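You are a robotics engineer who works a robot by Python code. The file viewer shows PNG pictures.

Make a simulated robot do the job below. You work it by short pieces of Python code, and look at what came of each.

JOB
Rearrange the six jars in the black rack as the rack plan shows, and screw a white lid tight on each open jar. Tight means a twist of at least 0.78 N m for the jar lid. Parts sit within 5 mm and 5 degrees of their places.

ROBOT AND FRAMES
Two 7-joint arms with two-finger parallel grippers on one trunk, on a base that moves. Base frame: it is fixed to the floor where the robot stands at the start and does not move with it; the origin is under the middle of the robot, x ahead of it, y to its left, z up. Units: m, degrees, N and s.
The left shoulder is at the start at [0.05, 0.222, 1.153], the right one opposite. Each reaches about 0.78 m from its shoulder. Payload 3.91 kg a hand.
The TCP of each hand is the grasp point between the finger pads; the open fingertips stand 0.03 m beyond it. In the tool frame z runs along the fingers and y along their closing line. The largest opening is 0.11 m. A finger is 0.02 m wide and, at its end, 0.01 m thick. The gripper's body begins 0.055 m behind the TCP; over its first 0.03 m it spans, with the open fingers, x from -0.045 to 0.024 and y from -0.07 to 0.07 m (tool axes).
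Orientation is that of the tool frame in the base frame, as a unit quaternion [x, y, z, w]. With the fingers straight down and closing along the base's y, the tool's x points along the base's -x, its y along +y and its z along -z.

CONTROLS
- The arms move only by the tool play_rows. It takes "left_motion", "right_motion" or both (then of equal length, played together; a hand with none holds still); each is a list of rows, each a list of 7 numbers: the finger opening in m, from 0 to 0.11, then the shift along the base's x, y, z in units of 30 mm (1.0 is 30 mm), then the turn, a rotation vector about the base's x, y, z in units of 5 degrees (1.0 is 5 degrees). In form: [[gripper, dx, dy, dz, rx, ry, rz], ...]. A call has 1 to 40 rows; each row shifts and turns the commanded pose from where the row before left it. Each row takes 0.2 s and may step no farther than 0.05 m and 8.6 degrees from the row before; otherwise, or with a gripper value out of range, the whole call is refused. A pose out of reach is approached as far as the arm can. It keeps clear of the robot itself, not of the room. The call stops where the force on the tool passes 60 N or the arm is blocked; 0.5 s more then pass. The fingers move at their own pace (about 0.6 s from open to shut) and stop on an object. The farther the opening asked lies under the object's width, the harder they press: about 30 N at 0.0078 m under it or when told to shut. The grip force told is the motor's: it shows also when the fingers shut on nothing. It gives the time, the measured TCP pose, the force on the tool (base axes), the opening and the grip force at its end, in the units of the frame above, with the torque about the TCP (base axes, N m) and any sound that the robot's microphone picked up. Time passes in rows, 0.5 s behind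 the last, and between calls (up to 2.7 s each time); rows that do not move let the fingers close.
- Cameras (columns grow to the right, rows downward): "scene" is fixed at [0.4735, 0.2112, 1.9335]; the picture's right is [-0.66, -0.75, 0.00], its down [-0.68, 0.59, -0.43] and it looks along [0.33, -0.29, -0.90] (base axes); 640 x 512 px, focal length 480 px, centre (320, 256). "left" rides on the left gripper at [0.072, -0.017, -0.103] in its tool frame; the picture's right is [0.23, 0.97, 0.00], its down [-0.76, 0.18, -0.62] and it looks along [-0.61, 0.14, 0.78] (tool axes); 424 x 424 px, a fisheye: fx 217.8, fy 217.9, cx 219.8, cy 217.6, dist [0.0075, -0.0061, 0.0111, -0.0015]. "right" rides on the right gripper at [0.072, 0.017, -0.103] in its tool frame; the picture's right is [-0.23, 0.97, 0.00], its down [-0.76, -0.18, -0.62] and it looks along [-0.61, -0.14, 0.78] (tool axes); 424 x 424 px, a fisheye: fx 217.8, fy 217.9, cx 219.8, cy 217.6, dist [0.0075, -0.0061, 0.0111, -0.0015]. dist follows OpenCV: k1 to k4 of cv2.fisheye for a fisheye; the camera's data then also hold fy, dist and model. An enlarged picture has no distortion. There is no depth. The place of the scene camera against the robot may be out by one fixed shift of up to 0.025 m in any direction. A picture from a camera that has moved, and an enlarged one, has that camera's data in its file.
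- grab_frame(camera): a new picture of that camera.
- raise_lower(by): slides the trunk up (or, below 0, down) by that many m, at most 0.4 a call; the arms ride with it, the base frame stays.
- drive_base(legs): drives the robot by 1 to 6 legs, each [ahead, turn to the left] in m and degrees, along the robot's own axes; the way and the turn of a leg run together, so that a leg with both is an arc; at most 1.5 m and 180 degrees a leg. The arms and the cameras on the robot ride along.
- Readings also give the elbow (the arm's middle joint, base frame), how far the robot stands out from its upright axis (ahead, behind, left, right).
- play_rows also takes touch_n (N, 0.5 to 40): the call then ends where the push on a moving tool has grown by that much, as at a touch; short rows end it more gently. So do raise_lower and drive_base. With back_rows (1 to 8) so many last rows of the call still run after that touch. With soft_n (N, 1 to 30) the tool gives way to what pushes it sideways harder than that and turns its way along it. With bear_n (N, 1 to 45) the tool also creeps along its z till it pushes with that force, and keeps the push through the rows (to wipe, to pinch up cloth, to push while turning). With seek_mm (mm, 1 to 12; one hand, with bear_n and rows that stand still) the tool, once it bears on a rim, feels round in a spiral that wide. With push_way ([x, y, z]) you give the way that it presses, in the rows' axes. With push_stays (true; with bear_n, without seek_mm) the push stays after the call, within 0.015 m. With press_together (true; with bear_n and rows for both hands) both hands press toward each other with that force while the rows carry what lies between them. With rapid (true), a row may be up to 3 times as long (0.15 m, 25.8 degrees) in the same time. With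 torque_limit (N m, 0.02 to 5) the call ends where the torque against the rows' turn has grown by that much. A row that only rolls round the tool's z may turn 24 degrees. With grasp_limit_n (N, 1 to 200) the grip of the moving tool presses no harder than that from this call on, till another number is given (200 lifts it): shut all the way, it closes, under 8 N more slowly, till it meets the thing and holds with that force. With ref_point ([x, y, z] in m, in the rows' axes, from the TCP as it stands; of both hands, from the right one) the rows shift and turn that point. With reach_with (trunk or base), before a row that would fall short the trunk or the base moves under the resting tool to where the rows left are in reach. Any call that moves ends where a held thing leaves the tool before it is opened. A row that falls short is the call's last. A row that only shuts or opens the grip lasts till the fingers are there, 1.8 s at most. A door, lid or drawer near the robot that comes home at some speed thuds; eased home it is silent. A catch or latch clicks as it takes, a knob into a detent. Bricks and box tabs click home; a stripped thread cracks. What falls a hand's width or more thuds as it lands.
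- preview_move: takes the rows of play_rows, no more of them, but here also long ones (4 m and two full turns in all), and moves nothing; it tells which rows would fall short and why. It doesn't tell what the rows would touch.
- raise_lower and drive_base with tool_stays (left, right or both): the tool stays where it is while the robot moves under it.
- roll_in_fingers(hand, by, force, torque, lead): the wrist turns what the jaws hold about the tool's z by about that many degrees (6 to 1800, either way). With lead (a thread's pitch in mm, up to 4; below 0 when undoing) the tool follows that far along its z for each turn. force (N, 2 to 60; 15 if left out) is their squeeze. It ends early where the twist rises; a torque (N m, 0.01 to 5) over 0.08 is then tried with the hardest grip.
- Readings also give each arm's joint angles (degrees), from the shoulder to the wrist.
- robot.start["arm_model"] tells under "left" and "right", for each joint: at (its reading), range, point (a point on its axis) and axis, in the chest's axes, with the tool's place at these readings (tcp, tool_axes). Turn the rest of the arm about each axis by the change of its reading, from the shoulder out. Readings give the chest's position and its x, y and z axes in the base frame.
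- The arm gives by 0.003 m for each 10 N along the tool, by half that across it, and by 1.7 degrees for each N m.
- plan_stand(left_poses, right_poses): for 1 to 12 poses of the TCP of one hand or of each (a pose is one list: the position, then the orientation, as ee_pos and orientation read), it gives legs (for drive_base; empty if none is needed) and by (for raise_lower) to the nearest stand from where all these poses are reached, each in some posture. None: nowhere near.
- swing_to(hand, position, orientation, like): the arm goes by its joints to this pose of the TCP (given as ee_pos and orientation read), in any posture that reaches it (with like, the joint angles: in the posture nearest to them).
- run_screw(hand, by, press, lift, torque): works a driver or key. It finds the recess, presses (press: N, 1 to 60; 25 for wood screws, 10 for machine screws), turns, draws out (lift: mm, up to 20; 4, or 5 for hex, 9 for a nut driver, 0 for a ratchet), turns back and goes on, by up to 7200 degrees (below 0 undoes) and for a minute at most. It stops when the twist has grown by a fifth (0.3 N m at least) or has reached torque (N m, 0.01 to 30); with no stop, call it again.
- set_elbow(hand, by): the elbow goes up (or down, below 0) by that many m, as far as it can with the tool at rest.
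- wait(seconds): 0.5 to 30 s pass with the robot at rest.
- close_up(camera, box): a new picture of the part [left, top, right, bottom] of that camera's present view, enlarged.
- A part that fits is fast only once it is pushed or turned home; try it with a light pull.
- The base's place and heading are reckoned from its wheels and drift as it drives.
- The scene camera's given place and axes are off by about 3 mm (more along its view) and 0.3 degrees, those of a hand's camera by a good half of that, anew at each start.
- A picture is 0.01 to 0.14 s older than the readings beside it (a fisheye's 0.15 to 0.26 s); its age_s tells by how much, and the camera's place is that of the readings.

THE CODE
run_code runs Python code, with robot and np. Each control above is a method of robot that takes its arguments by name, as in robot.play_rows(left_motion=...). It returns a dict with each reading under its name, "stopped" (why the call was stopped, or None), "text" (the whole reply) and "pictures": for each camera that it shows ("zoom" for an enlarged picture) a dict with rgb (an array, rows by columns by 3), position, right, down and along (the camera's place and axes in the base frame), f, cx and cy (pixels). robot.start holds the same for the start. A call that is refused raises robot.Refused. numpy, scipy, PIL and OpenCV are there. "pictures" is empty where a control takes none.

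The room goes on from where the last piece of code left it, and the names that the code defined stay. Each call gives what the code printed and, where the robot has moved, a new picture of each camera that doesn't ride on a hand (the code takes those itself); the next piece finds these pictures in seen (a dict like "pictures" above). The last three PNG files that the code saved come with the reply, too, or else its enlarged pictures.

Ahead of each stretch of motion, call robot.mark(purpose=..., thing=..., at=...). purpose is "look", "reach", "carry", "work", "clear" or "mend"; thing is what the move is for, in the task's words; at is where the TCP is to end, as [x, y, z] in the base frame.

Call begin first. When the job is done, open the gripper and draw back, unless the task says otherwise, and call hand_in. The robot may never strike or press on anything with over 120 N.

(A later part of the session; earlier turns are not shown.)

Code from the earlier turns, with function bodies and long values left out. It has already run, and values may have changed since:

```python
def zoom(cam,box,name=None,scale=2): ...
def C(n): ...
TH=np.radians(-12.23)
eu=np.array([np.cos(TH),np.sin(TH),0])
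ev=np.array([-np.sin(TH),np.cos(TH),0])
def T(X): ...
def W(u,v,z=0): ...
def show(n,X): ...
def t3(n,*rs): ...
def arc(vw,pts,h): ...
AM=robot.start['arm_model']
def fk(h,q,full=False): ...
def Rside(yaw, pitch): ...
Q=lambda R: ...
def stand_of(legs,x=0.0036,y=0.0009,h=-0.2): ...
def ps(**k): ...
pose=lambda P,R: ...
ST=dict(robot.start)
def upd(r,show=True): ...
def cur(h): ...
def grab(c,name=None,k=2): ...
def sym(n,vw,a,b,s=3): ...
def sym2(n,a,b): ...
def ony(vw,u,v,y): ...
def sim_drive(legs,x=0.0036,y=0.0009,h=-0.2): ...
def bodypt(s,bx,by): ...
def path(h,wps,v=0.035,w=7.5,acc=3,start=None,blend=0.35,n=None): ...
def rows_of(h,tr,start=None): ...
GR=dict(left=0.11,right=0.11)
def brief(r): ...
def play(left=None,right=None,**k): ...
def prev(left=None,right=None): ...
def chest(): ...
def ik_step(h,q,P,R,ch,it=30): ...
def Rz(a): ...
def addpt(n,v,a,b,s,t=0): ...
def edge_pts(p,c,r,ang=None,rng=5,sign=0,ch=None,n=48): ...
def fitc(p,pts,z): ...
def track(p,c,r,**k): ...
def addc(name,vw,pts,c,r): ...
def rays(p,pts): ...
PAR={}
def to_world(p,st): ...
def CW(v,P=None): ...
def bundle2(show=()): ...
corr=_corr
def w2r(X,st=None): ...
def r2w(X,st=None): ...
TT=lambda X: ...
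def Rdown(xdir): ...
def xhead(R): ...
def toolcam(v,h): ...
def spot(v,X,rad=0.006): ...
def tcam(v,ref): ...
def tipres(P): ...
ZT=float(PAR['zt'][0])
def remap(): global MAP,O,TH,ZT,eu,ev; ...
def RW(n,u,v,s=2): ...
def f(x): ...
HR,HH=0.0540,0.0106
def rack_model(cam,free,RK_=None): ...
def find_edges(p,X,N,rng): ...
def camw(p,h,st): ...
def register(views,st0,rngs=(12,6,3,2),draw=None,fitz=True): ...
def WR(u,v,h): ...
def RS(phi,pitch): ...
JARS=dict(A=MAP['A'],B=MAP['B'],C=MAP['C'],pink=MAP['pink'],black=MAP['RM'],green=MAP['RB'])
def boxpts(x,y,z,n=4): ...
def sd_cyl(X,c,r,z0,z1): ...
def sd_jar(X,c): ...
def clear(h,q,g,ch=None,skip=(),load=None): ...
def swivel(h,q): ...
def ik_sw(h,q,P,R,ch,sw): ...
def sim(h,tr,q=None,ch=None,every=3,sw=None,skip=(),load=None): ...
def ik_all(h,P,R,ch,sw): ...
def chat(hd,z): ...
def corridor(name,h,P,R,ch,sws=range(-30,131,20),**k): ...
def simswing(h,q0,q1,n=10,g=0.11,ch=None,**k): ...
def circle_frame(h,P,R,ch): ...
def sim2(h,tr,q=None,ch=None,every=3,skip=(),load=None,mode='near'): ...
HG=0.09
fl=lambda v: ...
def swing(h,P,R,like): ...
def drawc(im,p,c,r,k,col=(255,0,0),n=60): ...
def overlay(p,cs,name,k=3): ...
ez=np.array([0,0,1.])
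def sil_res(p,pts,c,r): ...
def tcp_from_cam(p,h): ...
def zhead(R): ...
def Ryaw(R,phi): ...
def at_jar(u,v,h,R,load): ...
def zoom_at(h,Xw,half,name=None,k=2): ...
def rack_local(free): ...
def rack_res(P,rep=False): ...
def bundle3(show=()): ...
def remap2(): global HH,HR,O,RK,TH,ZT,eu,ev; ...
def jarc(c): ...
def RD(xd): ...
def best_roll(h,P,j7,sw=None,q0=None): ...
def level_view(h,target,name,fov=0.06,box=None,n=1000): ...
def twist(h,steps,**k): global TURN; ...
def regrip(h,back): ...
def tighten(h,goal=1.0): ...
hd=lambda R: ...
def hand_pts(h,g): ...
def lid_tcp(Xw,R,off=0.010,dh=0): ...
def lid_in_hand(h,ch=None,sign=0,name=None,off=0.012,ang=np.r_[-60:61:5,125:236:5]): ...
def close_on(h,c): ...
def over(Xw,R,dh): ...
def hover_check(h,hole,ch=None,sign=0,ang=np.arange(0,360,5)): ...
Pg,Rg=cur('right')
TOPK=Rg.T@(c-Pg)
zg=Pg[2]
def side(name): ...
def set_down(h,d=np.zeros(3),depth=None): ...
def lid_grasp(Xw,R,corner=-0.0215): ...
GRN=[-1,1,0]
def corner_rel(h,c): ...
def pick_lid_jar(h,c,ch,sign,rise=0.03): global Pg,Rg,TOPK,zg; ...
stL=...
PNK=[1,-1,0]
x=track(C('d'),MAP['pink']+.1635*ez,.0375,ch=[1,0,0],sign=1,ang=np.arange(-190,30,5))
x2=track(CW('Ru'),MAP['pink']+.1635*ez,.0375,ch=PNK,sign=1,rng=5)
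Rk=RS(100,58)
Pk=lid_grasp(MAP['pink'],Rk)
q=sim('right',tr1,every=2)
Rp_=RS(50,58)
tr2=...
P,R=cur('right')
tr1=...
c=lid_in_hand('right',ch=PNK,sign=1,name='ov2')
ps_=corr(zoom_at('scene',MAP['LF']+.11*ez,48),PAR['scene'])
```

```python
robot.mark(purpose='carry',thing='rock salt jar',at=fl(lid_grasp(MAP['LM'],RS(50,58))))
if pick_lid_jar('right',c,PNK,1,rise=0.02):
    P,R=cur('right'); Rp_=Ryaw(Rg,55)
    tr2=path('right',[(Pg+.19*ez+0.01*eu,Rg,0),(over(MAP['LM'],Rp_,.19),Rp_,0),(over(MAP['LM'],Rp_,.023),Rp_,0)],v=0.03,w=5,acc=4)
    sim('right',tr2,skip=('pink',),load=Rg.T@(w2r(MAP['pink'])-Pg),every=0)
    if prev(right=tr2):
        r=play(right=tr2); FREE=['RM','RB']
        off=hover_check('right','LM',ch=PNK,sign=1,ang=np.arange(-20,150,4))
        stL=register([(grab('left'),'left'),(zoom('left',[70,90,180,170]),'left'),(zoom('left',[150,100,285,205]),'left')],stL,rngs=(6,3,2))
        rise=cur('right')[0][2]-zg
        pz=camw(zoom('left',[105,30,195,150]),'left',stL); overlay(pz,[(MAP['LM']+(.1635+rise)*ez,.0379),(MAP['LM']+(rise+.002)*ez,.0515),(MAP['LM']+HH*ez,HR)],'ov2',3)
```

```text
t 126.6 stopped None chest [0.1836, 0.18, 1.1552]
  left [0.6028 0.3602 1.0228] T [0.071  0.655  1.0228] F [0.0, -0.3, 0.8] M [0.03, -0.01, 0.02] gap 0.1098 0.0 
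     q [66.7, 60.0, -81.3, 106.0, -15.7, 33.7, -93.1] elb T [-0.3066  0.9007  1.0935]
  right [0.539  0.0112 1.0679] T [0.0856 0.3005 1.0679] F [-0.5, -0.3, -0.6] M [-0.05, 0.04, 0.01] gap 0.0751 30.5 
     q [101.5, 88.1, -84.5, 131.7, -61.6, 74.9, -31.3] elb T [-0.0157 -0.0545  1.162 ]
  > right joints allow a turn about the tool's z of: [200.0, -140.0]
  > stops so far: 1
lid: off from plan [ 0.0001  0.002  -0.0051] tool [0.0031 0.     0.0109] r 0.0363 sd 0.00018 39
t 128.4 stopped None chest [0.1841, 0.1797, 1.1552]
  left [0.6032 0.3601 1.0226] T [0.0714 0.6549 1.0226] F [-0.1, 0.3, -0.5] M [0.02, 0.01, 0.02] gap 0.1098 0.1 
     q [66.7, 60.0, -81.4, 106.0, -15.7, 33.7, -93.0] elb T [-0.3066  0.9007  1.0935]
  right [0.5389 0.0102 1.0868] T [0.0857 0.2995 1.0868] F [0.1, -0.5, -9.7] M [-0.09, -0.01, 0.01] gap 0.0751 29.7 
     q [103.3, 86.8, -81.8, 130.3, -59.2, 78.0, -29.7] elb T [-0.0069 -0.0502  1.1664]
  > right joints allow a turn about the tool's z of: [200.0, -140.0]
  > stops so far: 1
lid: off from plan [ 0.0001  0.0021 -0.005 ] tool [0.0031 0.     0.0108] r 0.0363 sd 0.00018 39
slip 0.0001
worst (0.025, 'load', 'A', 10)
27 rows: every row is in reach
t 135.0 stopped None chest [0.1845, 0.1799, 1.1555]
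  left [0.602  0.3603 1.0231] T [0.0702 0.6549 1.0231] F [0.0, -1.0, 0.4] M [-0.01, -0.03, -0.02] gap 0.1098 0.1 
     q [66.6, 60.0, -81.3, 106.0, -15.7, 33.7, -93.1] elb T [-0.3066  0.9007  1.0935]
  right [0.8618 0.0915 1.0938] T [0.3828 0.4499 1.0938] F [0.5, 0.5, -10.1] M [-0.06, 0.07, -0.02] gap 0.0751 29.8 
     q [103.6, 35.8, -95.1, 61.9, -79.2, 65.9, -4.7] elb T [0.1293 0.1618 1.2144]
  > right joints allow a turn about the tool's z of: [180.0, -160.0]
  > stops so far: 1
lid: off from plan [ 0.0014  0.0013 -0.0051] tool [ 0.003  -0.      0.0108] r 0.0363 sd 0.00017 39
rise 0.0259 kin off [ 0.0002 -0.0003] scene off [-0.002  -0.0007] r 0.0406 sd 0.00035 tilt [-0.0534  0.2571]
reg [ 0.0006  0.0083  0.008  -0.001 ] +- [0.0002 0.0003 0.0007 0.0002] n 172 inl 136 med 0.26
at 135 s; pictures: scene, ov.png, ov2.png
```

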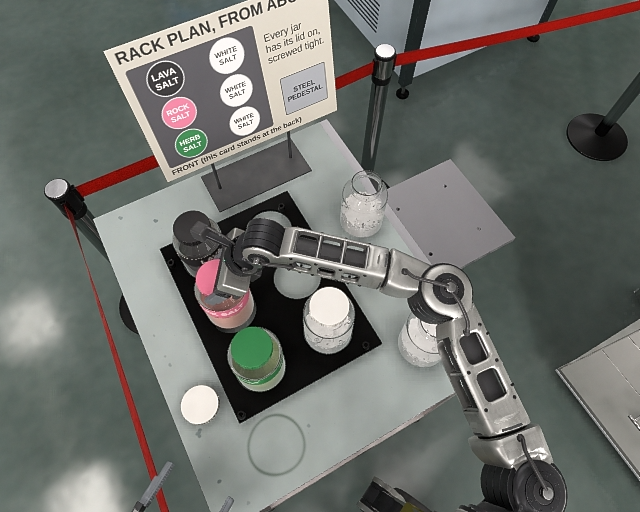

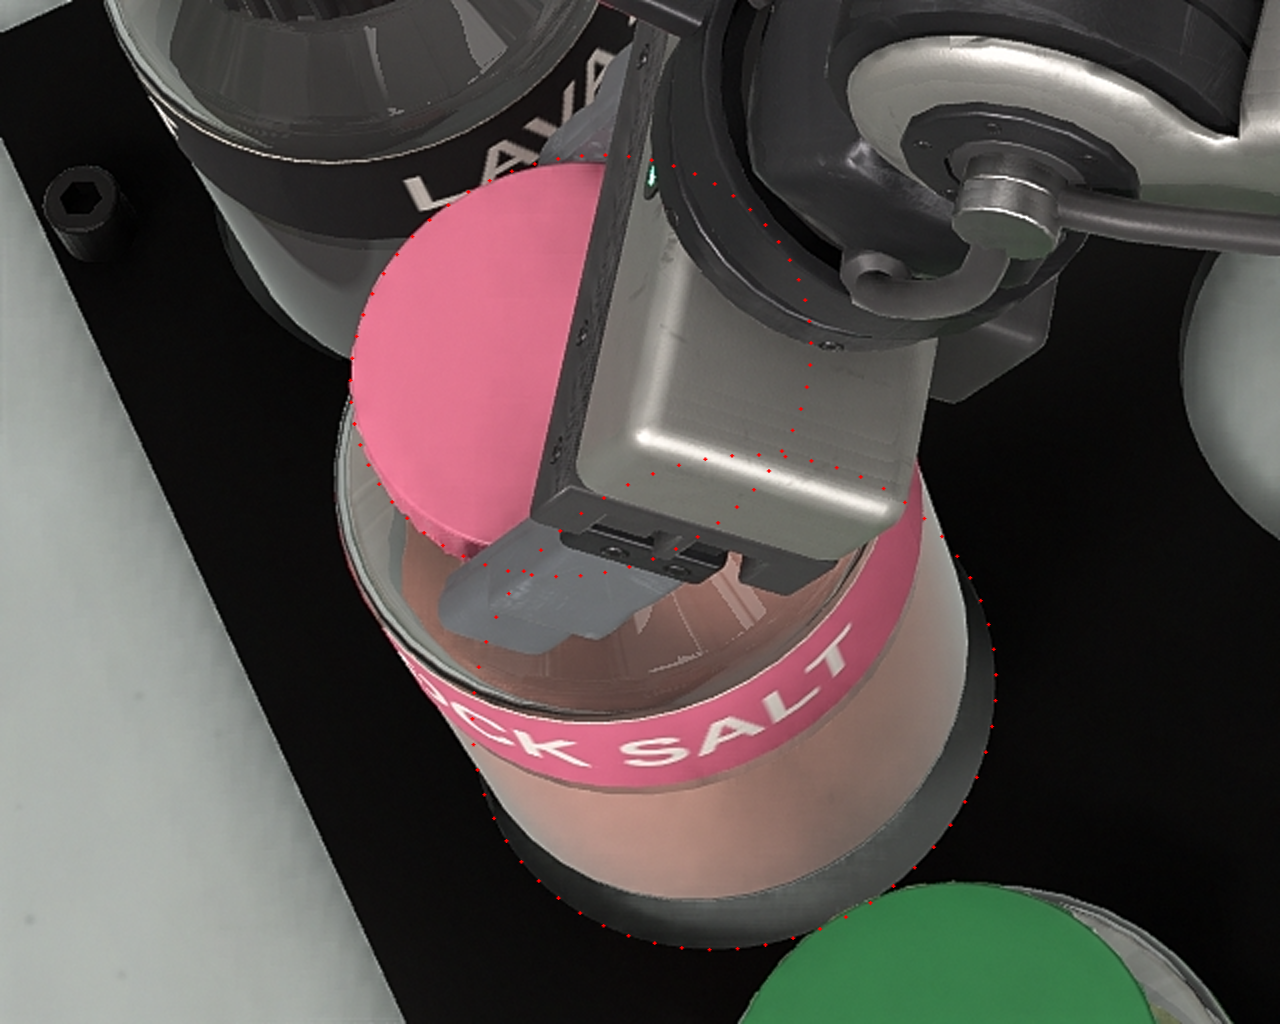

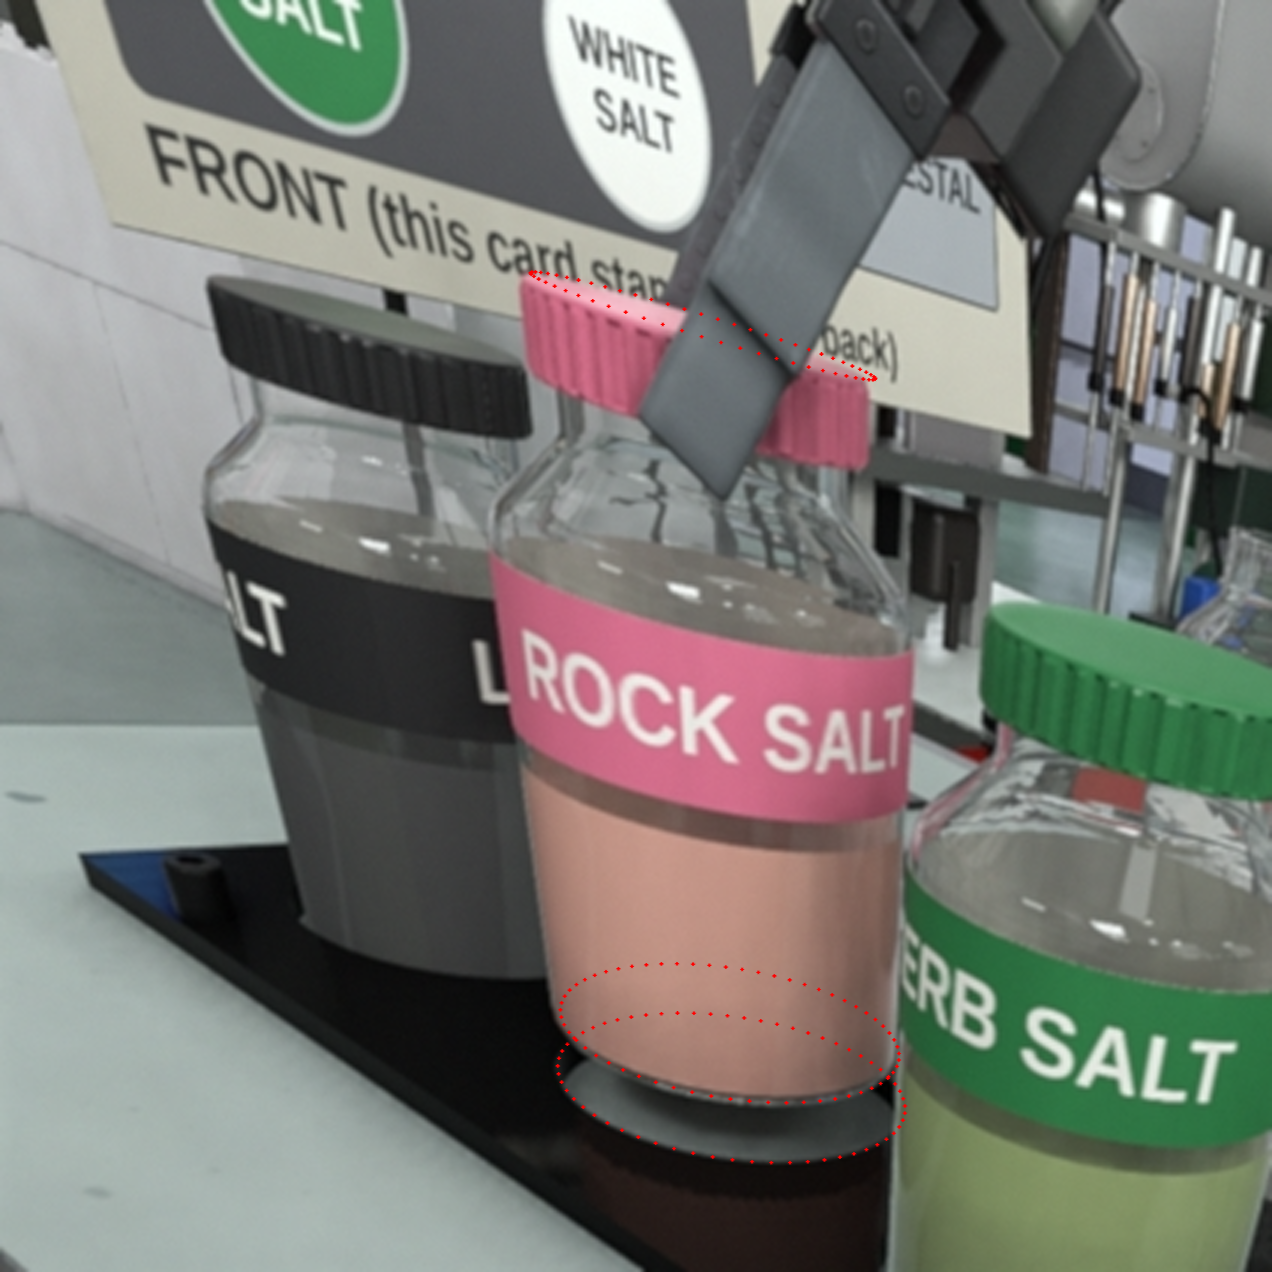

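```python
r=set_down('right',-0.0006*eu-0.0008*ev); JARS['pink']=MAP['LM']
PAR['st5']=stL[:3]
P,R=cur('right'); Rk=RD(105); lidR=w2r(MAP['lidR']); Pl=np.r_[lidR[:2],ZT+0.075]
trR=path('right',[(P-0.02*hd(R)+0.055*ez,R,0.1),(Pl+0.15*ez+0.02*ev,Rk,0.098),(Pl,Rk,0.096)],start=(P,R,0.098),v=[0.02,0.04,0.03])
q=sim('right',trR+path('right',[(Pl-.042*ez,Rk,.092)],start=trR[-1],acc=1),every=2)
PL,RL=cur('left'); RC_=RS(-66,8); Cj=w2r(MAP['C'],5)
trL=path('left',[(WR(.03,.42,.11),RS(-64,8),.11),(Cj-0.16*hd(RC_)+(HG+.003)*ez,RC_,.11),(Cj-0.07*hd(RC_)+HG*ez,RC_,.11)],v=[.035,.035,.02],n=len(trR))
sim('left',trL+path('left',[(Cj-0.009*hd(RC_)+HG*ez,RC_,.11)],start=trL[-1],acc=1),every=2)
prev(left=trL,right=trR)
```

```text
t 137.3 stopped stopped in row 8 (right hand): the force on the tool changed by as much as was asked; the commanded pose now lies on the row's line, as far along as the tool got chest [0.1842, 0.1798, 1.1555]
  left [0.6017 0.3602 1.0231] T [0.0699 0.6547 1.0231] F [0.2, 0.2, 1.2] M [0.02, 0.02, -0.02] gap 0.1098 0.0 
     q [66.6, 60.0, -81.3, 106.0, -15.7, 33.7, -93.1] elb T [-0.3066  0.9007  1.0935]
  right [0.8615 0.0907 1.0687] T [0.3827 0.449  1.0687] F [-1.0, -1.0, -5.7] M [-0.01, 0.02, -0.01] gap 0.0751 29.8 
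     q [101.1, 37.1, -95.4, 64.2, -80.4, 63.0, -3.9] elb T [0.1293 0.1566 1.2021]
  > right joints allow a turn about the tool's z of: [180.0, -160.0]
  > stops so far: 1
  > stopped in row 8 (right hand): the force on the tool changed by as much as was asked; the commanded pose now lies on the row's line, as far along as the tool got
height over grasp height 0.0008
1 [0.38  0.445 1.081] [102  38 -95  65 -80  65  -4] sw 3  [(0.01, 'fing', 'pink'), (0.041, 'fing', 'green')]
3 [0.372 0.429 1.112] [106  40 -94  67 -79  69  -5] sw 2  [(0.024, 'fing', 'pink'), (0.049, 'fing', 'green')]
5 [0.355 0.374 1.123] [109  47 -94  70 -76  77 -15] sw -1  [(0.05, 'fing', 'green'), (0.054, 'fing', 'pink')]
7 [0.335 0.297 1.123] [111  55 -94  74 -75  87 -31] sw -4  [(0.026, 'fing', 'A'), (0.093, 'box', 'A')]
9 [0.314 0.221 1.123] [114  63 -95  76 -76  98 -47] sw -7  [(0.034, 'fing', 'A'), (0.11, 'elbow', 'C')]
11 [0.293 0.144 1.122] [117  70 -96  77 -81 107 -64] sw -10  [(0.079, 'fing', 'B'), (0.083, 'fing', 'C')]
13 [0.28  0.093 1.1  ] [117  76 -98  80 -86 109 -76] sw -10  [(0.07, 'fing', 'B'), (0.071, 'fing', 'C')]
15 [0.279 0.08  1.046] [ 112   80 -101   83  -87  101  -78] sw -6  [(0.057, 'fing', 'B'), (0.062, 'fing', 'C')]
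17 [0.279 0.073 0.992] [ 107   82 -104   85  -88   93  -78] sw 0  [(0.048, 'fing', 'B'), (0.051, 'body', 'B')]
19 [0.279 0.07  0.972] [ 105   82 -106   85  -88   89  -79] sw 2  [(0.043, 'body', 'B'), (0.048, 'body', 'C')]
21 [0.279 0.07  0.94 ] [ 102   82 -108   84  -88   84  -79] sw 6  [(0.041, 'body', 'B'), (0.046, 'body', 'C')]
22 [0.279 0.07  0.93 ] [ 101   82 -109   84  -88   82  -79] sw 7  [(0.041, 'body', 'B'), (0.046, 'body', 'C')]
worst (0.01, 'fing', 'pink', 0)
1 [0.066 0.634 1.022] [ 67  59 -82 109 -17  30 -93] sw -2  [(0.162, 'fing', 'green'), (0.245, 'box', 'green')]
3 [0.056 0.576 1.018] [ 68  55 -86 116 -20  21 -90] sw -3  [(0.058, 'box', 'table'), (0.07, 'wrist', 'table')]
5 [0.046 0.513 1.013] [ 70  48 -92 120 -23  11 -88] sw -3  [(0.054, 'box', 'table'), (0.066, 'wrist', 'table')]
7 [0.036 0.449 1.009] [ 73  38 -98 122 -25   1 -87] sw -3  [(0.05, 'box', 'table'), (0.062, 'wrist', 'table')]
9 [0.036 0.386 1.003] [  75   26 -102  120  -24   -8  -86] sw -3  [(0.044, 'box', 'table'), (0.057, 'wrist', 'table')]
11 [0.046 0.323 0.996] [  75   13 -103  113  -23  -14  -86] sw -3  [(0.037, 'box', 'table'), (0.05, 'wrist', 'table')]
13 [0.058 0.269 0.99 ] [  74    2 -103  104  -21  -15  -86] sw -4  [(0.032, 'box', 'table'), (0.044, 'wrist', 'table')]
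15 [0.072 0.233 0.988] [  73   -5 -103   96  -21  -15  -85] sw -5  [(0.03, 'box', 'table'), (0.042, 'wrist', 'table')]
17 [0.086 0.202 0.987] [  72  -12 -103   89  -20  -13  -85] sw -6  [(0.021, 'fing', 'C'), (0.029, 'box', 'table')]
19 [0.091 0.191 0.987] [  72  -14 -102   85  -20  -12  -85] sw -6  [(0.013, 'fing', 'C'), (0.028, 'box', 'table')]
21 [0.109 0.149 0.987] [  70  -23 -101   73  -18   -9  -87] sw -8  [(0.003, 'fing', 'C'), (0.021, 'box', 'C')]
22 [0.116 0.135 0.987] [  58  -23  -90   71   40  -10 -162] sw -28 ERR 0.0099 [(0.002, 'fing', 'C'), (0.015, 'box', 'C')]
worst (0.002, 'fing', 'C', 22)
20 rows: every row is in reach
at 137 s; pictures: scene
```

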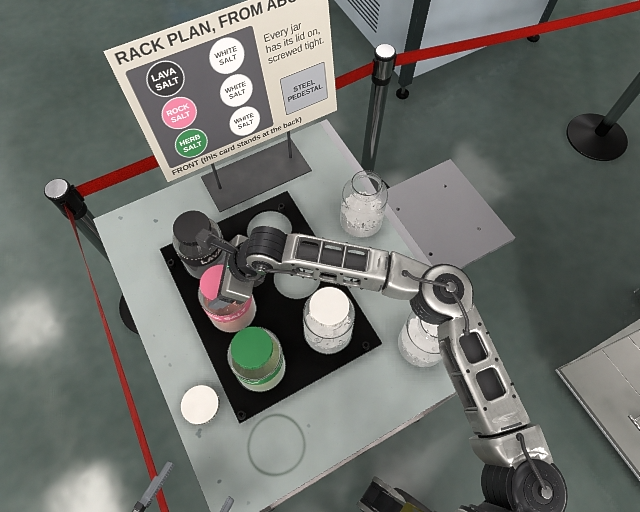

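```python
p=grab('scene','s.png',2)
```

```text
at 137 s; pictures: s.png.png
```

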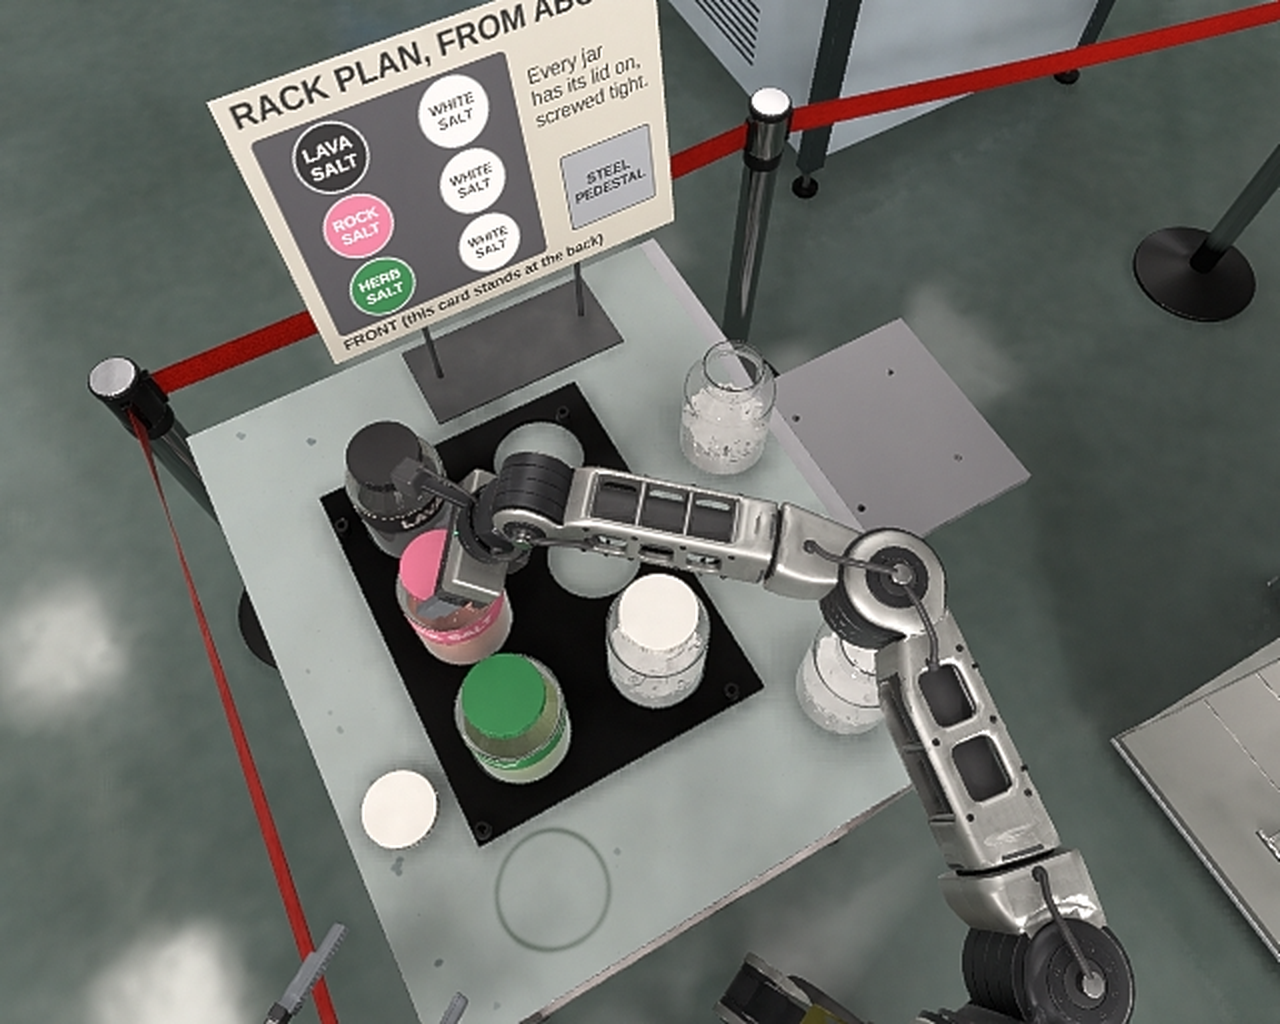

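```python
print(JARS); print({k:np.round(T(v),4) for k,v in MAP.items()}); print(PAR['st4'],PAR['st5'],GR,FREE)
for tr in (trR,trL):
    for P_,R_,g in tr: print(np.round(TT(P_),3),round(zhead(R_)-zhead(RS(0,0))),round(np.degrees(np.arcsin(-R_[2,2]))),g)
print(AM['left']['range'],AM['right']['range'])
print({k:v for k,v in ST.items() if k not in('pictures','text')})
```

```text
{'B': array([ 0.848 , -0.2726,  0.897 ]), 'C': array([ 0.5355, -0.1586,  0.897 ]), 'pink': array([0.8671, 0.1049, 0.897 ]), 'black': array([1.0081, 0.0744, 0.897 ]), 'green': array([0.7261, 0.1353, 0.897 ]), 'A': array([ 0.6915, -0.0252,  0.897 ])}
{'LB': array([0.5315, 0.4569, 0.897 ]), 'LM': array([0.3873, 0.4569, 0.897 ]), 'LF': array([0.243 , 0.4569, 0.897 ]), 'RF': array([0.243 , 0.2927, 0.897 ]), 'RM': array([0.3873, 0.2927, 0.897 ]), 'RB': array([0.5315, 0.2927, 0.897 ]), 'lidL': array([0.2311, 0.5983, 0.9128]), 'lidR': array([0.279 , 0.0705, 0.9128]), 'A': array([0.6819, 0.5393, 0.897 ]), 'B': array([0.4482, 0.0839, 0.897 ]), 'C': array([0.1187, 0.1294, 0.897 ]), 'pink': array([0.0853, 0.3072, 0.897 ])}
[0.0004 0.0059 0.0095] [0.0006 0.0083 0.008 ] {'left': np.float64(0.11), 'right': np.float64(0.0)} ['RM', 'RB']
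[0.382 0.448 1.072] 55 58 0.098112710891813
[0.38  0.445 1.081] 55 58 0.09845105503233983
[0.377 0.441 1.097] 55 58 0.09901487648199461
[0.372 0.429 1.112] 56 59 0.09952807058303441
[0.365 0.407 1.121] 57 60 0.0997413974626219
[0.355 0.374 1.123] 60 63 0.09965485712075708
[0.345 0.335 1.123] 62 67 0.09943138113478693
[0.335 0.297 1.123] 65 70 0.09920790514881679
[0.324 0.259 1.123] 68 74 0.09898442916284664
[0.314 0.221 1.123] 71 77 0.0987609531768765
[0.304 0.182 1.122] 74 81 0.09853747719090634
[0.293 0.144 1.122] 76 85 0.09831375849426159
[0.285 0.113 1.116] 78 88 0.09805676865590571
[0.28  0.093 1.1  ] 80 89 0.09774338249672787
code91:3: RuntimeWarning: invalid value encountered in arcsin
  for P_,R_,g in tr: print(np.round(TT(P_),3),round(zhead(R_)-zhead(RS(0,0))),round(np.degrees(np.arcsin(-R_[2,2]))),g)
Traceback (most recent call last):
  File "code91", line 3, in <module>
    for P_,R_,g in tr: print(np.round(TT(P_),3),round(zhead(R_)-zhead(RS(0,0))),round(np.degrees(np.arcsin(-R_[2,2]))),g)
                                                                                ~~~~~^^^^^^^^^^^^^^^^^^^^^^^^^^^^^^^^^
ValueError: cannot convert float NaN to integer
at 137 s; pictures: none, as the robot has not moved
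```

```python
def pose_s(P_,R_): return '%s phi %d pitch %d'%(np.round(TT(P_),3),(zhead(R_)-zhead(RS(0,0))+180)%360-180,np.degrees(np.arcsin(np.clip(-R_[2,2],-1,1))))
for tr in (trR[13:],trL):
    for P_,R_,g in tr: print(pose_s(P_,R_),round(g,3))
print(AM['left']['range'],AM['right']['range'])
print({k:v for k,v in ST.items() if k not in('pictures','text')})
```

```text
[0.28  0.093 1.1  ] phi 79 pitch 89 0.098
[0.279 0.084 1.075] phi -131 pitch 90 0.097
[0.279 0.08  1.046] phi -131 pitch 90 0.097
[0.279 0.076 1.016] phi -131 pitch 90 0.097
[0.279 0.073 0.992] phi -131 pitch 90 0.096
[0.279 0.071 0.977] phi -131 pitch 90 0.096
[0.279 0.07  0.972] phi -131 pitch 90 0.096
[0.069 0.649 1.023] phi -56 pitch 7 0.11
[0.066 0.634 1.022] phi -56 pitch 7 0.11
[0.062 0.607 1.02 ] phi -57 pitch 7 0.11
[0.056 0.576 1.018] phi -58 pitch 7 0.11
[0.051 0.544 1.015] phi -59 pitch 7 0.11
[0.046 0.513 1.013] phi -60 pitch 7 0.11
[0.04  0.481 1.011] phi -61 pitch 7 0.11
[0.036 0.449 1.009] phi -62 pitch 7 0.11
[0.034 0.418 1.006] phi -63 pitch 7 0.11
[0.036 0.386 1.003] phi -64 pitch 7 0.11
[0.041 0.355 0.999] phi -64 pitch 7 0.11
[0.046 0.323 0.996] phi -65 pitch 7 0.11
[0.051 0.294 0.993] phi -65 pitch 7 0.11
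[0.058 0.269 0.99 ] phi -65 pitch 7 0.11
[0.065 0.249 0.989] phi -65 pitch 7 0.11
[0.072 0.233 0.988] phi -66 pitch 7 0.11
[0.08  0.216 0.988] phi -66 pitch 7 0.11
[0.086 0.202 0.987] phi -66 pitch 7 0.11
[0.09  0.194 0.987] phi -66 pitch 7 0.11
[0.091 0.191 0.987] phi -66 pitch 7 0.11
[[-66.0, 170.0], [-23.0, 147.0], [-147.0, 147.0], [2.0, 144.0], [-164.0, 164.0], [-115.0, 115.0], [-172.0, 172.0]] [[-66.0, 170.0], [-23.0, 147.0], [-147.0, 147.0], [2.0, 144.0], [-164.0, 164.0], [-115.0, 115.0], [-172.0, 172.0]]
{'stopped': "stopped in row 8 (right hand): the force on the tool changed by as much as was asked; the commanded pose now lies on the row's line, as far along as the tool got", 'clock': 137.3, 'left_ee_pos': [0.6017, 0.3602, 1.0231], 'left_orientation': [0.622, -0.422, 0.544, 0.374], 'left_wrist_force': [0.2, 0.2, 1.2], 'left_wrist_torque': [0.02, 0.02, -0.02], 'left_finger_gap': 0.1098, 'left_finger_force': 0.0, 'left_joint angles': [66.6, 60.0, -81.3, 106.0, -15.7, 33.7, -93.1], 'left_elbow': [0.2886, 0.6831, 1.0935], 'right_ee_pos': [0.8615, 0.0907, 1.0687], 'right_orientation': [0.897, 0.345, 0.257, -0.1], 'right_wrist_force': [-1.0, -1.0, -5.7], 'right_wrist_torque': [-0.01, 0.02, -0.01], 'right_finger_gap': 0.0751, 'right_finger_force': 29.8, 'right_joint angles': [101.1, 37.1, -95.4, 64.2, -80.4, 63.0, -3.9], 'right_elbow': [0.5499, -0.1388, 1.2021], 'trunk travel left (down, up)': [-0.398, 0.084], 'robot x, y, heading': [0.1819, 0.1795, 11.6], 'stands out': [0.691, 0.293, 0.535, 0.448], 'chest position': [0.1842, 0.1798, 1.1555], 'chest axes': [[0.9799, 0.1994, -0.0007], [-0.1994, 0.9799, 0.0003], [0.0007, -0.0002, 1.0]], 'arm_model': {'left': {'at': [121.98, 35.65, -81.74, 109.96, 124.7, -104.74, 80.86], 'range': [[-66.0, 170.0], [-23.0, 147.0], [-147.0,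 147.0], [2.0, 144.0], [-164.0, 164.0], [-115.0, 115.0], [-172.0, 172.0]], 'point': [[0.05, 0.1578, 0.0], [0.05, 0.2222, 0.0], [0.1115, 0.2743, 0.0384], [0.2634, 0.3796, 0.1366], [0.2933, 0.2971, 0.1711], [0.3233, 0.1101, 0.221], [0.3233, 0.1101, 0.166]], 'axis': [[0.0, -1.0, 0.0], [-0.5296, 0.0, 0.8482], [-0.6892, -0.5829, -0.4303], [0.5951, -0.1168, -0.7951], [-0.1532, 0.9548, -0.2549], [-0.9874, -0.1583, 0.0002], [0.0001, 0.0004, 1.0]], 'slides': [False, False, False, False, False, False, False], 'tcp': [0.3232, 0.11, 0.031], 'tool_axes': [[-1.0, 0.0005, 0.0001], [0.0005, 1.0, -0.0004], [-0.0001, -0.0004, -1.0]]}, 'right': {'at': [104.31, 32.84, -63.73, 112.83, -63.46, 115.16, -91.11], 'range': [[-66.0, 170.0], [-23.0, 147.0], [-147.0, 147.0], [2.0, 144.0], [-164.0, 164.0], [-115.0, 115.0], [-172.0, 172.0]], 'point': [[0.05, -0.1578, 0.0], [0.05, -0.2222, 0.0], [0.1227, -0.2707, 0.0185], [0.2995, -0.3686, 0.0728], [0.3189, -0.2893, 0.1201], [0.3224, -0.1121, 0.2034], [0.3224, -0.1121, 0.1484]], 'axis': [[0.0, -1.0, 0.0], [0.2472, 0.0, -0.969], [0.8141, -0.5423, 0.2077], [-0.4543, -0.3719, 0.8095], [0.0176, 0.9048, 0.4255], [-0.9998, 0.0195, -0.0001], [0.0001, 0.0004, -1.0]], 'slides': [False, False, False, False, False, False, False], 'tcp': [0.3224, -0.1121, 0.0134], 'tool_axes': [[-1.0, 0.0001, -0.0001], [0.0001, 1.0, 0.0004], [0.0001, 0.0004, -1.0]]}}, "left joints allow a turn about the tool's z of": [110.0, -310.0], "right joints allow a turn about the tool's z of": [180.0, -160.0], 'left_mean force': [-0.04, -0.09, 0.09], 'right_mean force': [0.26, 0.04, -1.25], 'stops so far': 1, 'stopped in leg 1': "the robot was blocked (the scanner: something stands in the base's way); the commanded pose is now the measured one", 'stopped in row 8 (left hand)': "the force on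 the tool changed by as much as was asked; the commanded pose now lies on the row's line, as far along as the tool got", 'stopped in row 8 (right hand)': "the force on the tool changed by as much as was asked; the commanded pose now lies on the row's line, as far along as the tool got", 'stopped in row 4 (right hand)': 'the torque grew by the amount asked; the commanded pose is now the measured one', 'stopped in row 7 (right hand)': "the force on the tool changed by as much as was asked; the commanded pose now lies on the row's line, as far along as the tool got"}
at 137 s; pictures: none, as the robot has not moved
```

```python
Cw=MAP['C']; 
def left_plan(phi,pitch=8,hg=0.09,n=20):
    Rl=RS(phi,pitch); d=hd(Rl); Cr=w2r(Cw,5)
    Pf=Cr+hg*ez-0.008*d; Pp=Cr+hg*ez-0.068*d
    tr=path('left',[(WR(0.03,0.42,0.11),RS((phi-57)/2-5,pitch),0.11),(Pp-0.06*d+0.002*ez,Rl,0.11),(Pp,Rl,0.11)],v=[0.035,0.035,0.02],n=n)
    tr2=[(Pp+(Pf-Pp)*t,Rl,0.11) for t in (.25,.5,.75,1)]
    return tr,tr2,Pp,Pf,Rl
for phi in(-66,-74,-80,-86,-92):
    print('phi',phi); tr,tr2,Pp,Pf,Rl=left_plan(phi); sim('left',tr+tr2,every=8,skip=('C',)); prev(left=tr+tr2)
    corridor('c','left',Pf,Rl,chest(),sws=range(-40,61,20),skip=('C',))
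```

```text
phi -66
7 [0.036 0.457 1.01 ] [ 72  39 -96 121 -25   5 -87] sw -3  [(0.051, 'box', 'table'), (0.063, 'wrist', 'table')]
15 [0.074 0.23  0.989] [  73   -6 -103   96  -21  -15  -85] sw -5  [(0.03, 'box', 'table'), (0.042, 'wrist', 'table')]
23 [0.116 0.134 0.987] [  58  -23  -90   71   40  -10 -162] sw -28 ERR 0.0111 [(0.028, 'box', 'table'), (0.04, 'wrist', 'table')]
worst (0.028, 'box', 'table', 18)
24 rows: left hand would fall short: row 24 (row 24: joint 2 at its end (1 is at the shoulder); short by 0.013 m and 0.0 degrees; no clear posture reaches the last pose from here; with reach_with the robot looks for a place from which the rows are in reach)
c
phi -74
7 [0.037 0.458 1.01 ] [ 72  39 -95 119 -25  11 -87] sw -4  [(0.051, 'box', 'table'), (0.063, 'wrist', 'table')]
15 [0.088 0.235 0.989] [ 72  -5 -99  88 -24   2 -84] sw -7  [(0.03, 'box', 'table'), (0.038, 'fing', 'A')]
23 [0.117 0.134 0.987] [ 58 -23 -87  66 -83  14 -41] sw -29 ERR 0.0219 [(0.023, 'box', 'table'), (0.035, 'body', 'A')]
worst (0.023, 'box', 'table', 23)
24 rows: left hand would fall short: row 24 (row 24: joint 2 at its end (1 is at the shoulder); short by 0.014 m and 0.0 degrees; no clear posture reaches the last pose from here; with reach_with the robot looks for a place from which the rows are in reach)
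c
phi -80
7 [0.037 0.457 1.01 ] [ 72  39 -94 117 -25  15 -87] sw -4  [(0.051, 'box', 'table'), (0.063, 'wrist', 'table')]
15 [0.099 0.238 0.989] [ 70  -6 -96  81 -25  15 -86] sw -10  [(0.024, 'fing', 'A'), (0.029, 'body', 'A')]
22 [0.115 0.149 0.987] [ 63 -21 -90  65 -49  18 -70] sw -23 ERR 0.0125 [(0.029, 'box', 'table'), (0.03, 'body', 'A')]
23 [0.118 0.135 0.987] [ 60 -21 -88  66 -61  18 -61] sw -26 ERR 0.0289 [(0.025, 'box', 'table'), (0.031, 'body', 'A')]
worst (0.024, 'fing', 'A', 15)
24 rows: left hand would fall short: row 23, 24 (row 23: joint 2 at its end (1 is at the shoulder); short by 0.006 m and 0.0 degrees; no clear posture reaches the last pose from here; with reach_with the robot looks for a place from which the rows are in reach)
c
phi -86
7 [0.036 0.456 1.009] [ 71  38 -93 115 -25  19 -87] sw -4  [(0.051, 'box', 'table'), (0.063, 'wrist', 'table')]
15 [0.111 0.24  0.989] [ 70  -9 -93  72 -25  27 -88] sw -12  [(0.01, 'fing', 'A'), (0.011, 'body', 'A')]
21 [0.117 0.165 0.987] [ 66 -21 -92  62 -31  26 -84] sw -17 ERR 0.0123 [(0.015, 'body', 'A'), (0.028, 'box', 'table')]
22 [0.118 0.15  0.987] [ 67 -21 -94  63 -31  22 -83] sw -16 ERR 0.0272 [(0.02, 'body', 'A'), (0.026, 'box', 'table')]
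23 [0.119 0.135 0.987] [ 67 -21 -94  65 -33  20 -81] sw -16 ERR 0.0394 [(0.026, 'body', 'A'), (0.027, 'box', 'table')]
worst (0.008, 'fing', 'A', 16)
24 rows: left hand would fall short: row 23, 24 (row 23: joint 2 at its end (1 is at the shoulder); short by 0.015 m and 0.0 degrees; no clear posture reaches the last pose from here; with reach_with the robot looks for a place from which the rows are in reach)
c
phi -92
7 [0.036 0.454 1.009] [ 71  37 -92 113 -24  22 -88] sw -5  [(0.05, 'box', 'table'), (0.063, 'wrist', 'table')]
15 [0.122 0.24  0.989] [ 70 -13 -92  61 -24  40 -91] sw -13  [(-0.008, 'fing', 'A'), (-0.007, 'body', 'A')]
20 [0.121 0.18  0.987] [ 67 -22 -91  55 -27  37 -89] sw -17 ERR 0.0100 [(-0.001, 'body', 'A'), (0.021, 'fing', 'A')]
21 [0.121 0.165 0.987] [ 70 -22 -95  57 -21  33 -91] sw -12 ERR 0.0233 [(0.005, 'body', 'A'), (0.026, 'fing', 'A')]
22 [0.12  0.15  0.987] [ 68 -22 -93  58 -28  31 -86] sw -15 ERR 0.0371 [(0.007, 'body', 'A'), (0.025, 'box', 'table')]
23 [0.12  0.135 0.987] [ 68 -22 -94  60 -28  28 -86] sw -14 ERR 0.0486 [(0.015, 'body', 'A'), (0.024, 'box', 'table')]
worst (-0.008, 'body', 'A', 16)
24 rows: left hand would fall short: row 21, 22, 23, 24 (row 21: joint 2 at its end (1 is at the shoulder); short by 0.006 m and 0.0 degrees; no clear posture reaches the last pose from here; with reach_with the robot looks for a place from which the rows are in reach)
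c
at 137 s; pictures: scene
```

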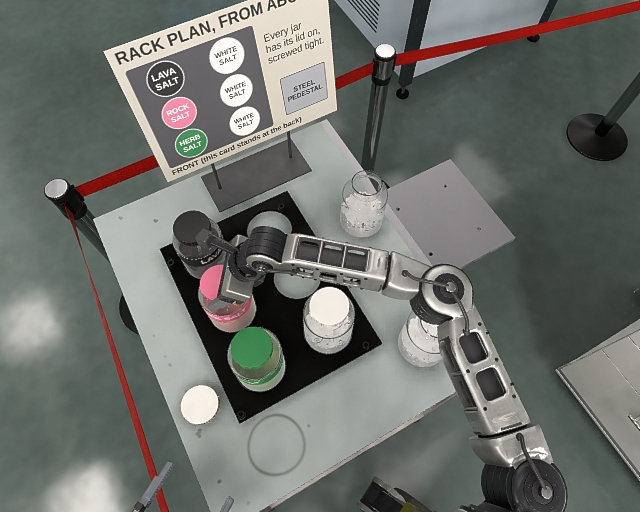

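```python
for phi in(-58,-52,-46,-40):
    print('phi',phi); tr,tr2,Pp,Pf,Rl=left_plan(phi); sim('left',tr+tr2,every=4,skip=('C',)); prev(left=tr+tr2)
    corridor('c','left',Pf,Rl,chest(),sws=range(-40,61,20),skip=('C',))
```

```text
phi -58
3 [0.057 0.578 1.018] [ 68  55 -86 116 -20  21 -91] sw -3  [(0.059, 'box', 'table'), (0.071, 'wrist', 'table')]
7 [0.036 0.455 1.009] [ 73  39 -98 123 -24  -1 -87] sw -2  [(0.05, 'box', 'table'), (0.063, 'wrist', 'table')]
11 [0.04  0.332 0.998] [  75   14 -104  117  -21  -22  -87] sw -3  [(0.04, 'box', 'table'), (0.052, 'wrist', 'table')]
15 [0.06  0.223 0.989] [  72   -8 -105  101  -18  -30  -88] sw -6  [(0.03, 'box', 'table'), (0.042, 'wrist', 'table')]
19 [0.083 0.184 0.987] [  71  -16 -104   89  -17  -27  -87] sw -7  [(0.028, 'box', 'table'), (0.041, 'wrist', 'table')]
23 [0.115 0.134 0.987] [  57  -23  -92   75    2  -18 -124] sw -28 ERR 0.0139 [(0.027, 'box', 'table'), (0.039, 'wrist', 'table')]
worst (0.027, 'box', 'table', 23)
24 rows: left hand would fall short: row 23, 24 (row 23: the arm would meet the robot's body; short by 0.003 m and 0.0 degrees; no clear posture reaches the last pose from here; with reach_with the robot looks for a place from which the rows are in reach)
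c
phi -52
3 [0.057 0.577 1.018] [ 67  56 -86 117 -20  19 -90] sw -3  [(0.058, 'box', 'table'), (0.071, 'wrist', 'table')]
7 [0.036 0.453 1.009] [ 74  39 -99 125 -24  -5 -87] sw -2  [(0.05, 'box', 'table'), (0.063, 'wrist', 'table')]
11 [0.035 0.327 0.998] [  74   12 -105  120  -20  -31  -89] sw -4  [(0.04, 'box', 'table'), (0.052, 'wrist', 'table')]
15 [0.05  0.217 0.989] [  70  -11 -105  103  -16  -41  -90] sw -9  [(0.03, 'box', 'table'), (0.042, 'wrist', 'table')]
19 [0.077 0.18  0.987] [  69  -18 -104   91  -15  -37  -90] sw -9  [(0.028, 'box', 'table'), (0.041, 'wrist', 'table')]
22 [0.105 0.145 0.987] [  47  -22  -87   80   -3  -27 -131] sw -41 ERR 0.0113 [(0.025, 'box', 'table'), (0.038, 'wrist', 'table')]
23 [0.114 0.133 0.987] [  48  -22  -87   79   -2  -25 -131] sw -40 ERR 0.0250 [(0.023, 'box', 'table'), (0.035, 'wrist', 'table')]
worst (0.023, 'box', 'table', 23)
24 rows: left hand would fall short: row 23, 24 (row 23: the arm would meet the robot's body; short by 0.012 m and 0.0 degrees; no clear posture reaches the last pose from here; with reach_with the robot looks for a place from which the rows are in reach)
c
phi -46
3 [0.056 0.576 1.018] [ 67  56 -86 117 -20  18 -90] sw -3  [(0.058, 'box', 'table'), (0.07, 'wrist', 'table')]
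7 [0.035 0.45  1.009] [  74   38 -100  127  -23  -10  -88] sw -2  [(0.05, 'box', 'table'), (0.062, 'wrist', 'table')]
11 [0.03  0.322 0.998] [  72   10 -105  122  -19  -39  -91] sw -7  [(0.039, 'box', 'table'), (0.068, 'body', 'table')]
15 [0.041 0.21  0.989] [  66  -14 -105  104  -16  -51  -93] sw -13  [(0.03, 'box', 'table'), (0.042, 'wrist', 'table')]
19 [0.072 0.176 0.987] [  66  -21 -104   92  -15  -46  -93] sw -13  [(0.028, 'box', 'table'), (0.041, 'wrist', 'table')]
21 [0.093 0.154 0.987] [  46  -23  -90   83  -13  -37 -121] sw -41 ERR 0.0011 [(0.028, 'box', 'table'), (0.04, 'wrist', 'table')]
22 [0.103 0.143 0.987] [  49  -23  -91   81  -14  -35 -116] sw -37 ERR 0.0158 [(0.023, 'box', 'table'), (0.035, 'wrist', 'table')]
23 [0.114 0.133 0.987] [  49  -23  -91   79  -14  -32 -116] sw -37 ERR 0.0282 [(0.022, 'box', 'table'), (0.033, 'wrist', 'table')]
worst (0.022, 'box', 'table', 23)
24 rows: left hand would fall short: row 22, 23, 24 (row 22: the arm would meet the robot's body; short by 0.012 m and 0.0 degrees; no clear posture reaches the last pose from here; with reach_with the robot looks for a place from which the rows are in reach)
c
phi -40
3 [0.056 0.574 1.018] [ 67  56 -87 118 -20  16 -90] sw -3  [(0.058, 'box', 'table'), (0.07, 'wrist', 'table')]
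7 [0.035 0.446 1.009] [  74   37 -101  128  -22  -16  -88] sw -2  [(0.05, 'box', 'table'), (0.062, 'wrist', 'table')]
11 [0.026 0.316 0.998] [  70    7 -105  123  -18  -48  -93] sw -10  [(0.039, 'box', 'table'), (0.068, 'body', 'table')]
15 [0.033 0.203 0.989] [  62  -18 -105  103  -18  -60  -95] sw -18  [(0.03, 'box', 'table'), (0.059, 'body', 'table')]
19 [0.067 0.171 0.987] [  57  -23 -101   91  -17  -53 -100] sw -24  [(0.028, 'box', 'table'), (0.041, 'wrist', 'table')]
20 [0.079 0.161 0.987] [  40  -23  -90   87  -20  -45 -121] sw -47 ERR 0.0025 [(0.028, 'box', 'table'), (0.04, 'wrist', 'table')]
21 [0.09  0.151 0.987] [  46  -23  -93   84  -21  -45 -112] sw -39 ERR 0.0217 [(0.019, 'box', 'table'), (0.031, 'wrist', 'table')]
22 [0.102 0.142 0.987] [  46  -23  -92   82  -22  -42 -112] sw -40 ERR 0.0350 [(0.015, 'box', 'table'), (0.027, 'wrist', 'table')]
23 [0.113 0.132 0.987] [  46  -23  -91   80  -22  -39 -112] sw -40 ERR 0.0424 [(0.016, 'box', 'table'), (0.027, 'wrist', 'table')]
worst (0.015, 'box', 'table', 22)
24 rows: left hand would fall short: row 21, 22, 23, 24 (row 21: the arm would meet the robot's body; short by 0.014 m and 0.0 degrees; no clear posture reaches the last pose from here; with reach_with the robot looks for a place from which the rows are in reach)
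c
at 137 s; pictures: scene
```

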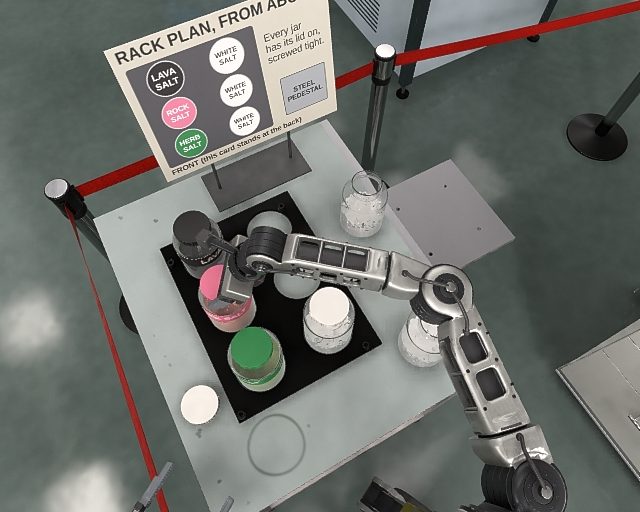

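```python
h0=np.degrees(np.arctan2(chest()[1][1,0],chest()[1][0,0]))-np.degrees(TH-PAR['st4'][2]); print('heading',h0)
def wd(h,P,R,ch):
    c,A=ch; sg=1 if h=='left' else -1; return round(float(np.linalg.norm(A.T@(P-0.19*R[:,2]-c)-[.05,sg*.2222,0])),3)
for dh in(-4,-6,-8):
    ch=chat(h0+dh,1.155); print('=== turn',dh)
    tr,tr2,Pp,Pf,Rl=left_plan(-66); q=sim('left',tr+tr2,ch=ch,every=100,skip=('C',))
    for pitch in(34,38,42):
        R_=RS(8,pitch); print(' RB pitch',pitch,wd('right',lid_grasp(MAP['RB'],R_)+0.03*ez,R_,ch))
    print(' lidL',wd('left',WR(.231,.598,.033),RD(0),ch),' station',[wd('left',WR(.085,v,.205),RD(0),ch) for v in(.26,.28,.30,.32)])
    for phi in(50,65,80):
        R_=RS(phi,8); print(' RM',phi,wd('right',WR(.387,.293,.09)-.008*hd(R_),R_,ch))
    for phi in(15,25,35):
        R_=RS(phi,8); print(' RB side',phi,wd('right',WR(.531,.293,.09)-.008*hd(R_),R_,ch))
```

```text
heading 24.2245796806574
=== turn -4
23 [0.116 0.134 0.987] [  71  -22 -101   71  -19  -10  -86] sw -8  [(0.028, 'box', 'table'), (0.041, 'wrist', 'table')]
worst (0.028, 'box', 'table', 18)
 RB pitch 34 0.545
 RB pitch 38 0.554
 RB pitch 42 0.564
 lidL 0.56  station [0.56, 0.547, 0.535, 0.524]
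 RM 50 0.46
 RM 65 0.505
 RM 80 0.554
 RB side 15 0.537
 RB side 25 0.546
 RB side 35 0.563
=== turn -6
23 [0.116 0.134 0.987] [  71  -20 -100   73  -18  -12  -87] sw -8  [(0.028, 'box', 'table'), (0.041, 'wrist', 'table')]
worst (0.028, 'box', 'table', 18)
 RB pitch 34 0.552
 RB pitch 38 0.561
 RB pitch 42 0.572
 lidL 0.552  station [0.554, 0.542, 0.53, 0.518]
 RM 50 0.466
 RM 65 0.511
 RM 80 0.56
 RB side 15 0.543
 RB side 25 0.553
 RB side 35 0.569
=== turn -8
23 [0.116 0.134 0.987] [  71  -18 -100   75  -17  -13  -89] sw -8  [(0.028, 'box', 'table'), (0.041, 'wrist', 'table')]
worst (0.028, 'box', 'table', 18)
 RB pitch 34 0.559
 RB pitch 38 0.569
 RB pitch 42 0.579
 lidL 0.544  station [0.549, 0.536, 0.524, 0.512]
 RM 50 0.472
 RM 65 0.517
 RM 80 0.566
 RB side 15 0.55
 RB side 25 0.559
 RB side 35 0.576
at 137 s; pictures: none, as the robot has not moved
```

```python
P,R=cur('right'); Pup=WR(0.368,0.428,0.226)
robot.mark(purpose='clear',thing='rock salt jar',at=fl(Pup))
tr=[(P,R,0.098)]+path('right',[(Pup,R,0.098)],v=0.02,acc=2,start=(P,R,0.098))
sim('right',tr,every=2,skip=('pink',))
r=play(right=tr)
if not r['stopped']:
    robot.mark(purpose='reach',thing='white lid',at=fl(WR(0.279,0.0705,0.033)))
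    r=upd(robot.drive_base(legs=[[0,-6]]),False); brief(r); print(ST['robot x, y, heading'],ST['chest axes'])
    pr_=grab('right','r',2); pl_=grab('left','l',2)
```

```text
1 [0.382 0.448 1.072] [102  37 -95  65 -80  64  -4] sw 3  [(0.041, 'fing', 'green'), (0.045, 'body', 'green')]
3 [0.375 0.439 1.096] [104  39 -95  66 -80  66  -3] sw 2  [(0.043, 'fing', 'green'), (0.062, 'fing', 'black')]
5 [0.369 0.429 1.12 ] [107  40 -94  68 -79  69  -3] sw 1  [(0.051, 'fing', 'green'), (0.079, 'fing', 'black')]
6 [0.368 0.428 1.123] [107  41 -94  68 -79  69  -3] sw 1  [(0.052, 'fing', 'green'), (0.082, 'fing', 'black')]
worst (0.039, 'fing', 'green', 0)
t 139.8 stopped None chest [0.1837, 0.18, 1.1556]
  left [0.6025 0.3611 1.0234] T [0.0705 0.6558 1.0234] F [0.1, 0.3, 0.4] M [-0.05, -0.02, 0.0] gap 0.1098 0.1 
     q [66.6, 60.0, -81.3, 106.0, -15.7, 33.7, -93.1] elb T [-0.3066  0.9007  1.0935]
  right [0.8406 0.0758 1.1219] T [0.3656 0.4299 1.1219] F [-0.7, -0.1, 0.0] M [0.0, 0.03, 0.0] gap 0.0982 0.2 
     q [106.6, 40.4, -93.6, 67.7, -79.3, 69.4, -2.8] elb T [0.1192 0.1384 1.2231]
  > right joints allow a turn about the tool's z of: [180.0, -170.0]
  > stops so far: 1
t 140.9 stopped None chest [0.1836, 0.1804, 1.1556]
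  left [0.6174 0.316  1.0227] T [0.0949 0.6151 1.0227] F [0.5, -0.4, -0.5] M [0.0, 0.02, -0.01] gap 0.1098 0.1 
     q [66.6, 60.0, -81.3, 106.0, -15.7, 33.7, -93.1] elb T [-0.2514  0.8952  1.0939]
  right [0.8278 0.0076 1.1222] T [0.3681 0.3606 1.1222] F [0.0, 0.9, -0.1] M [-0.03, -0.01, -0.01] gap 0.0982 0.0 
     q [106.6, 40.5, -93.6, 67.8, -79.3, 69.4, -2.8] elb T [0.0932 0.0936 1.2244]
  > stops so far: 1
[0.1794, 0.1798, 5.5] [[0.9954, 0.0962, 0.0], [-0.0962, 0.9954, -0.0004], [0.0, 0.0004, 1.0]]
at 141 s; pictures: scene, r.png, l.png
```

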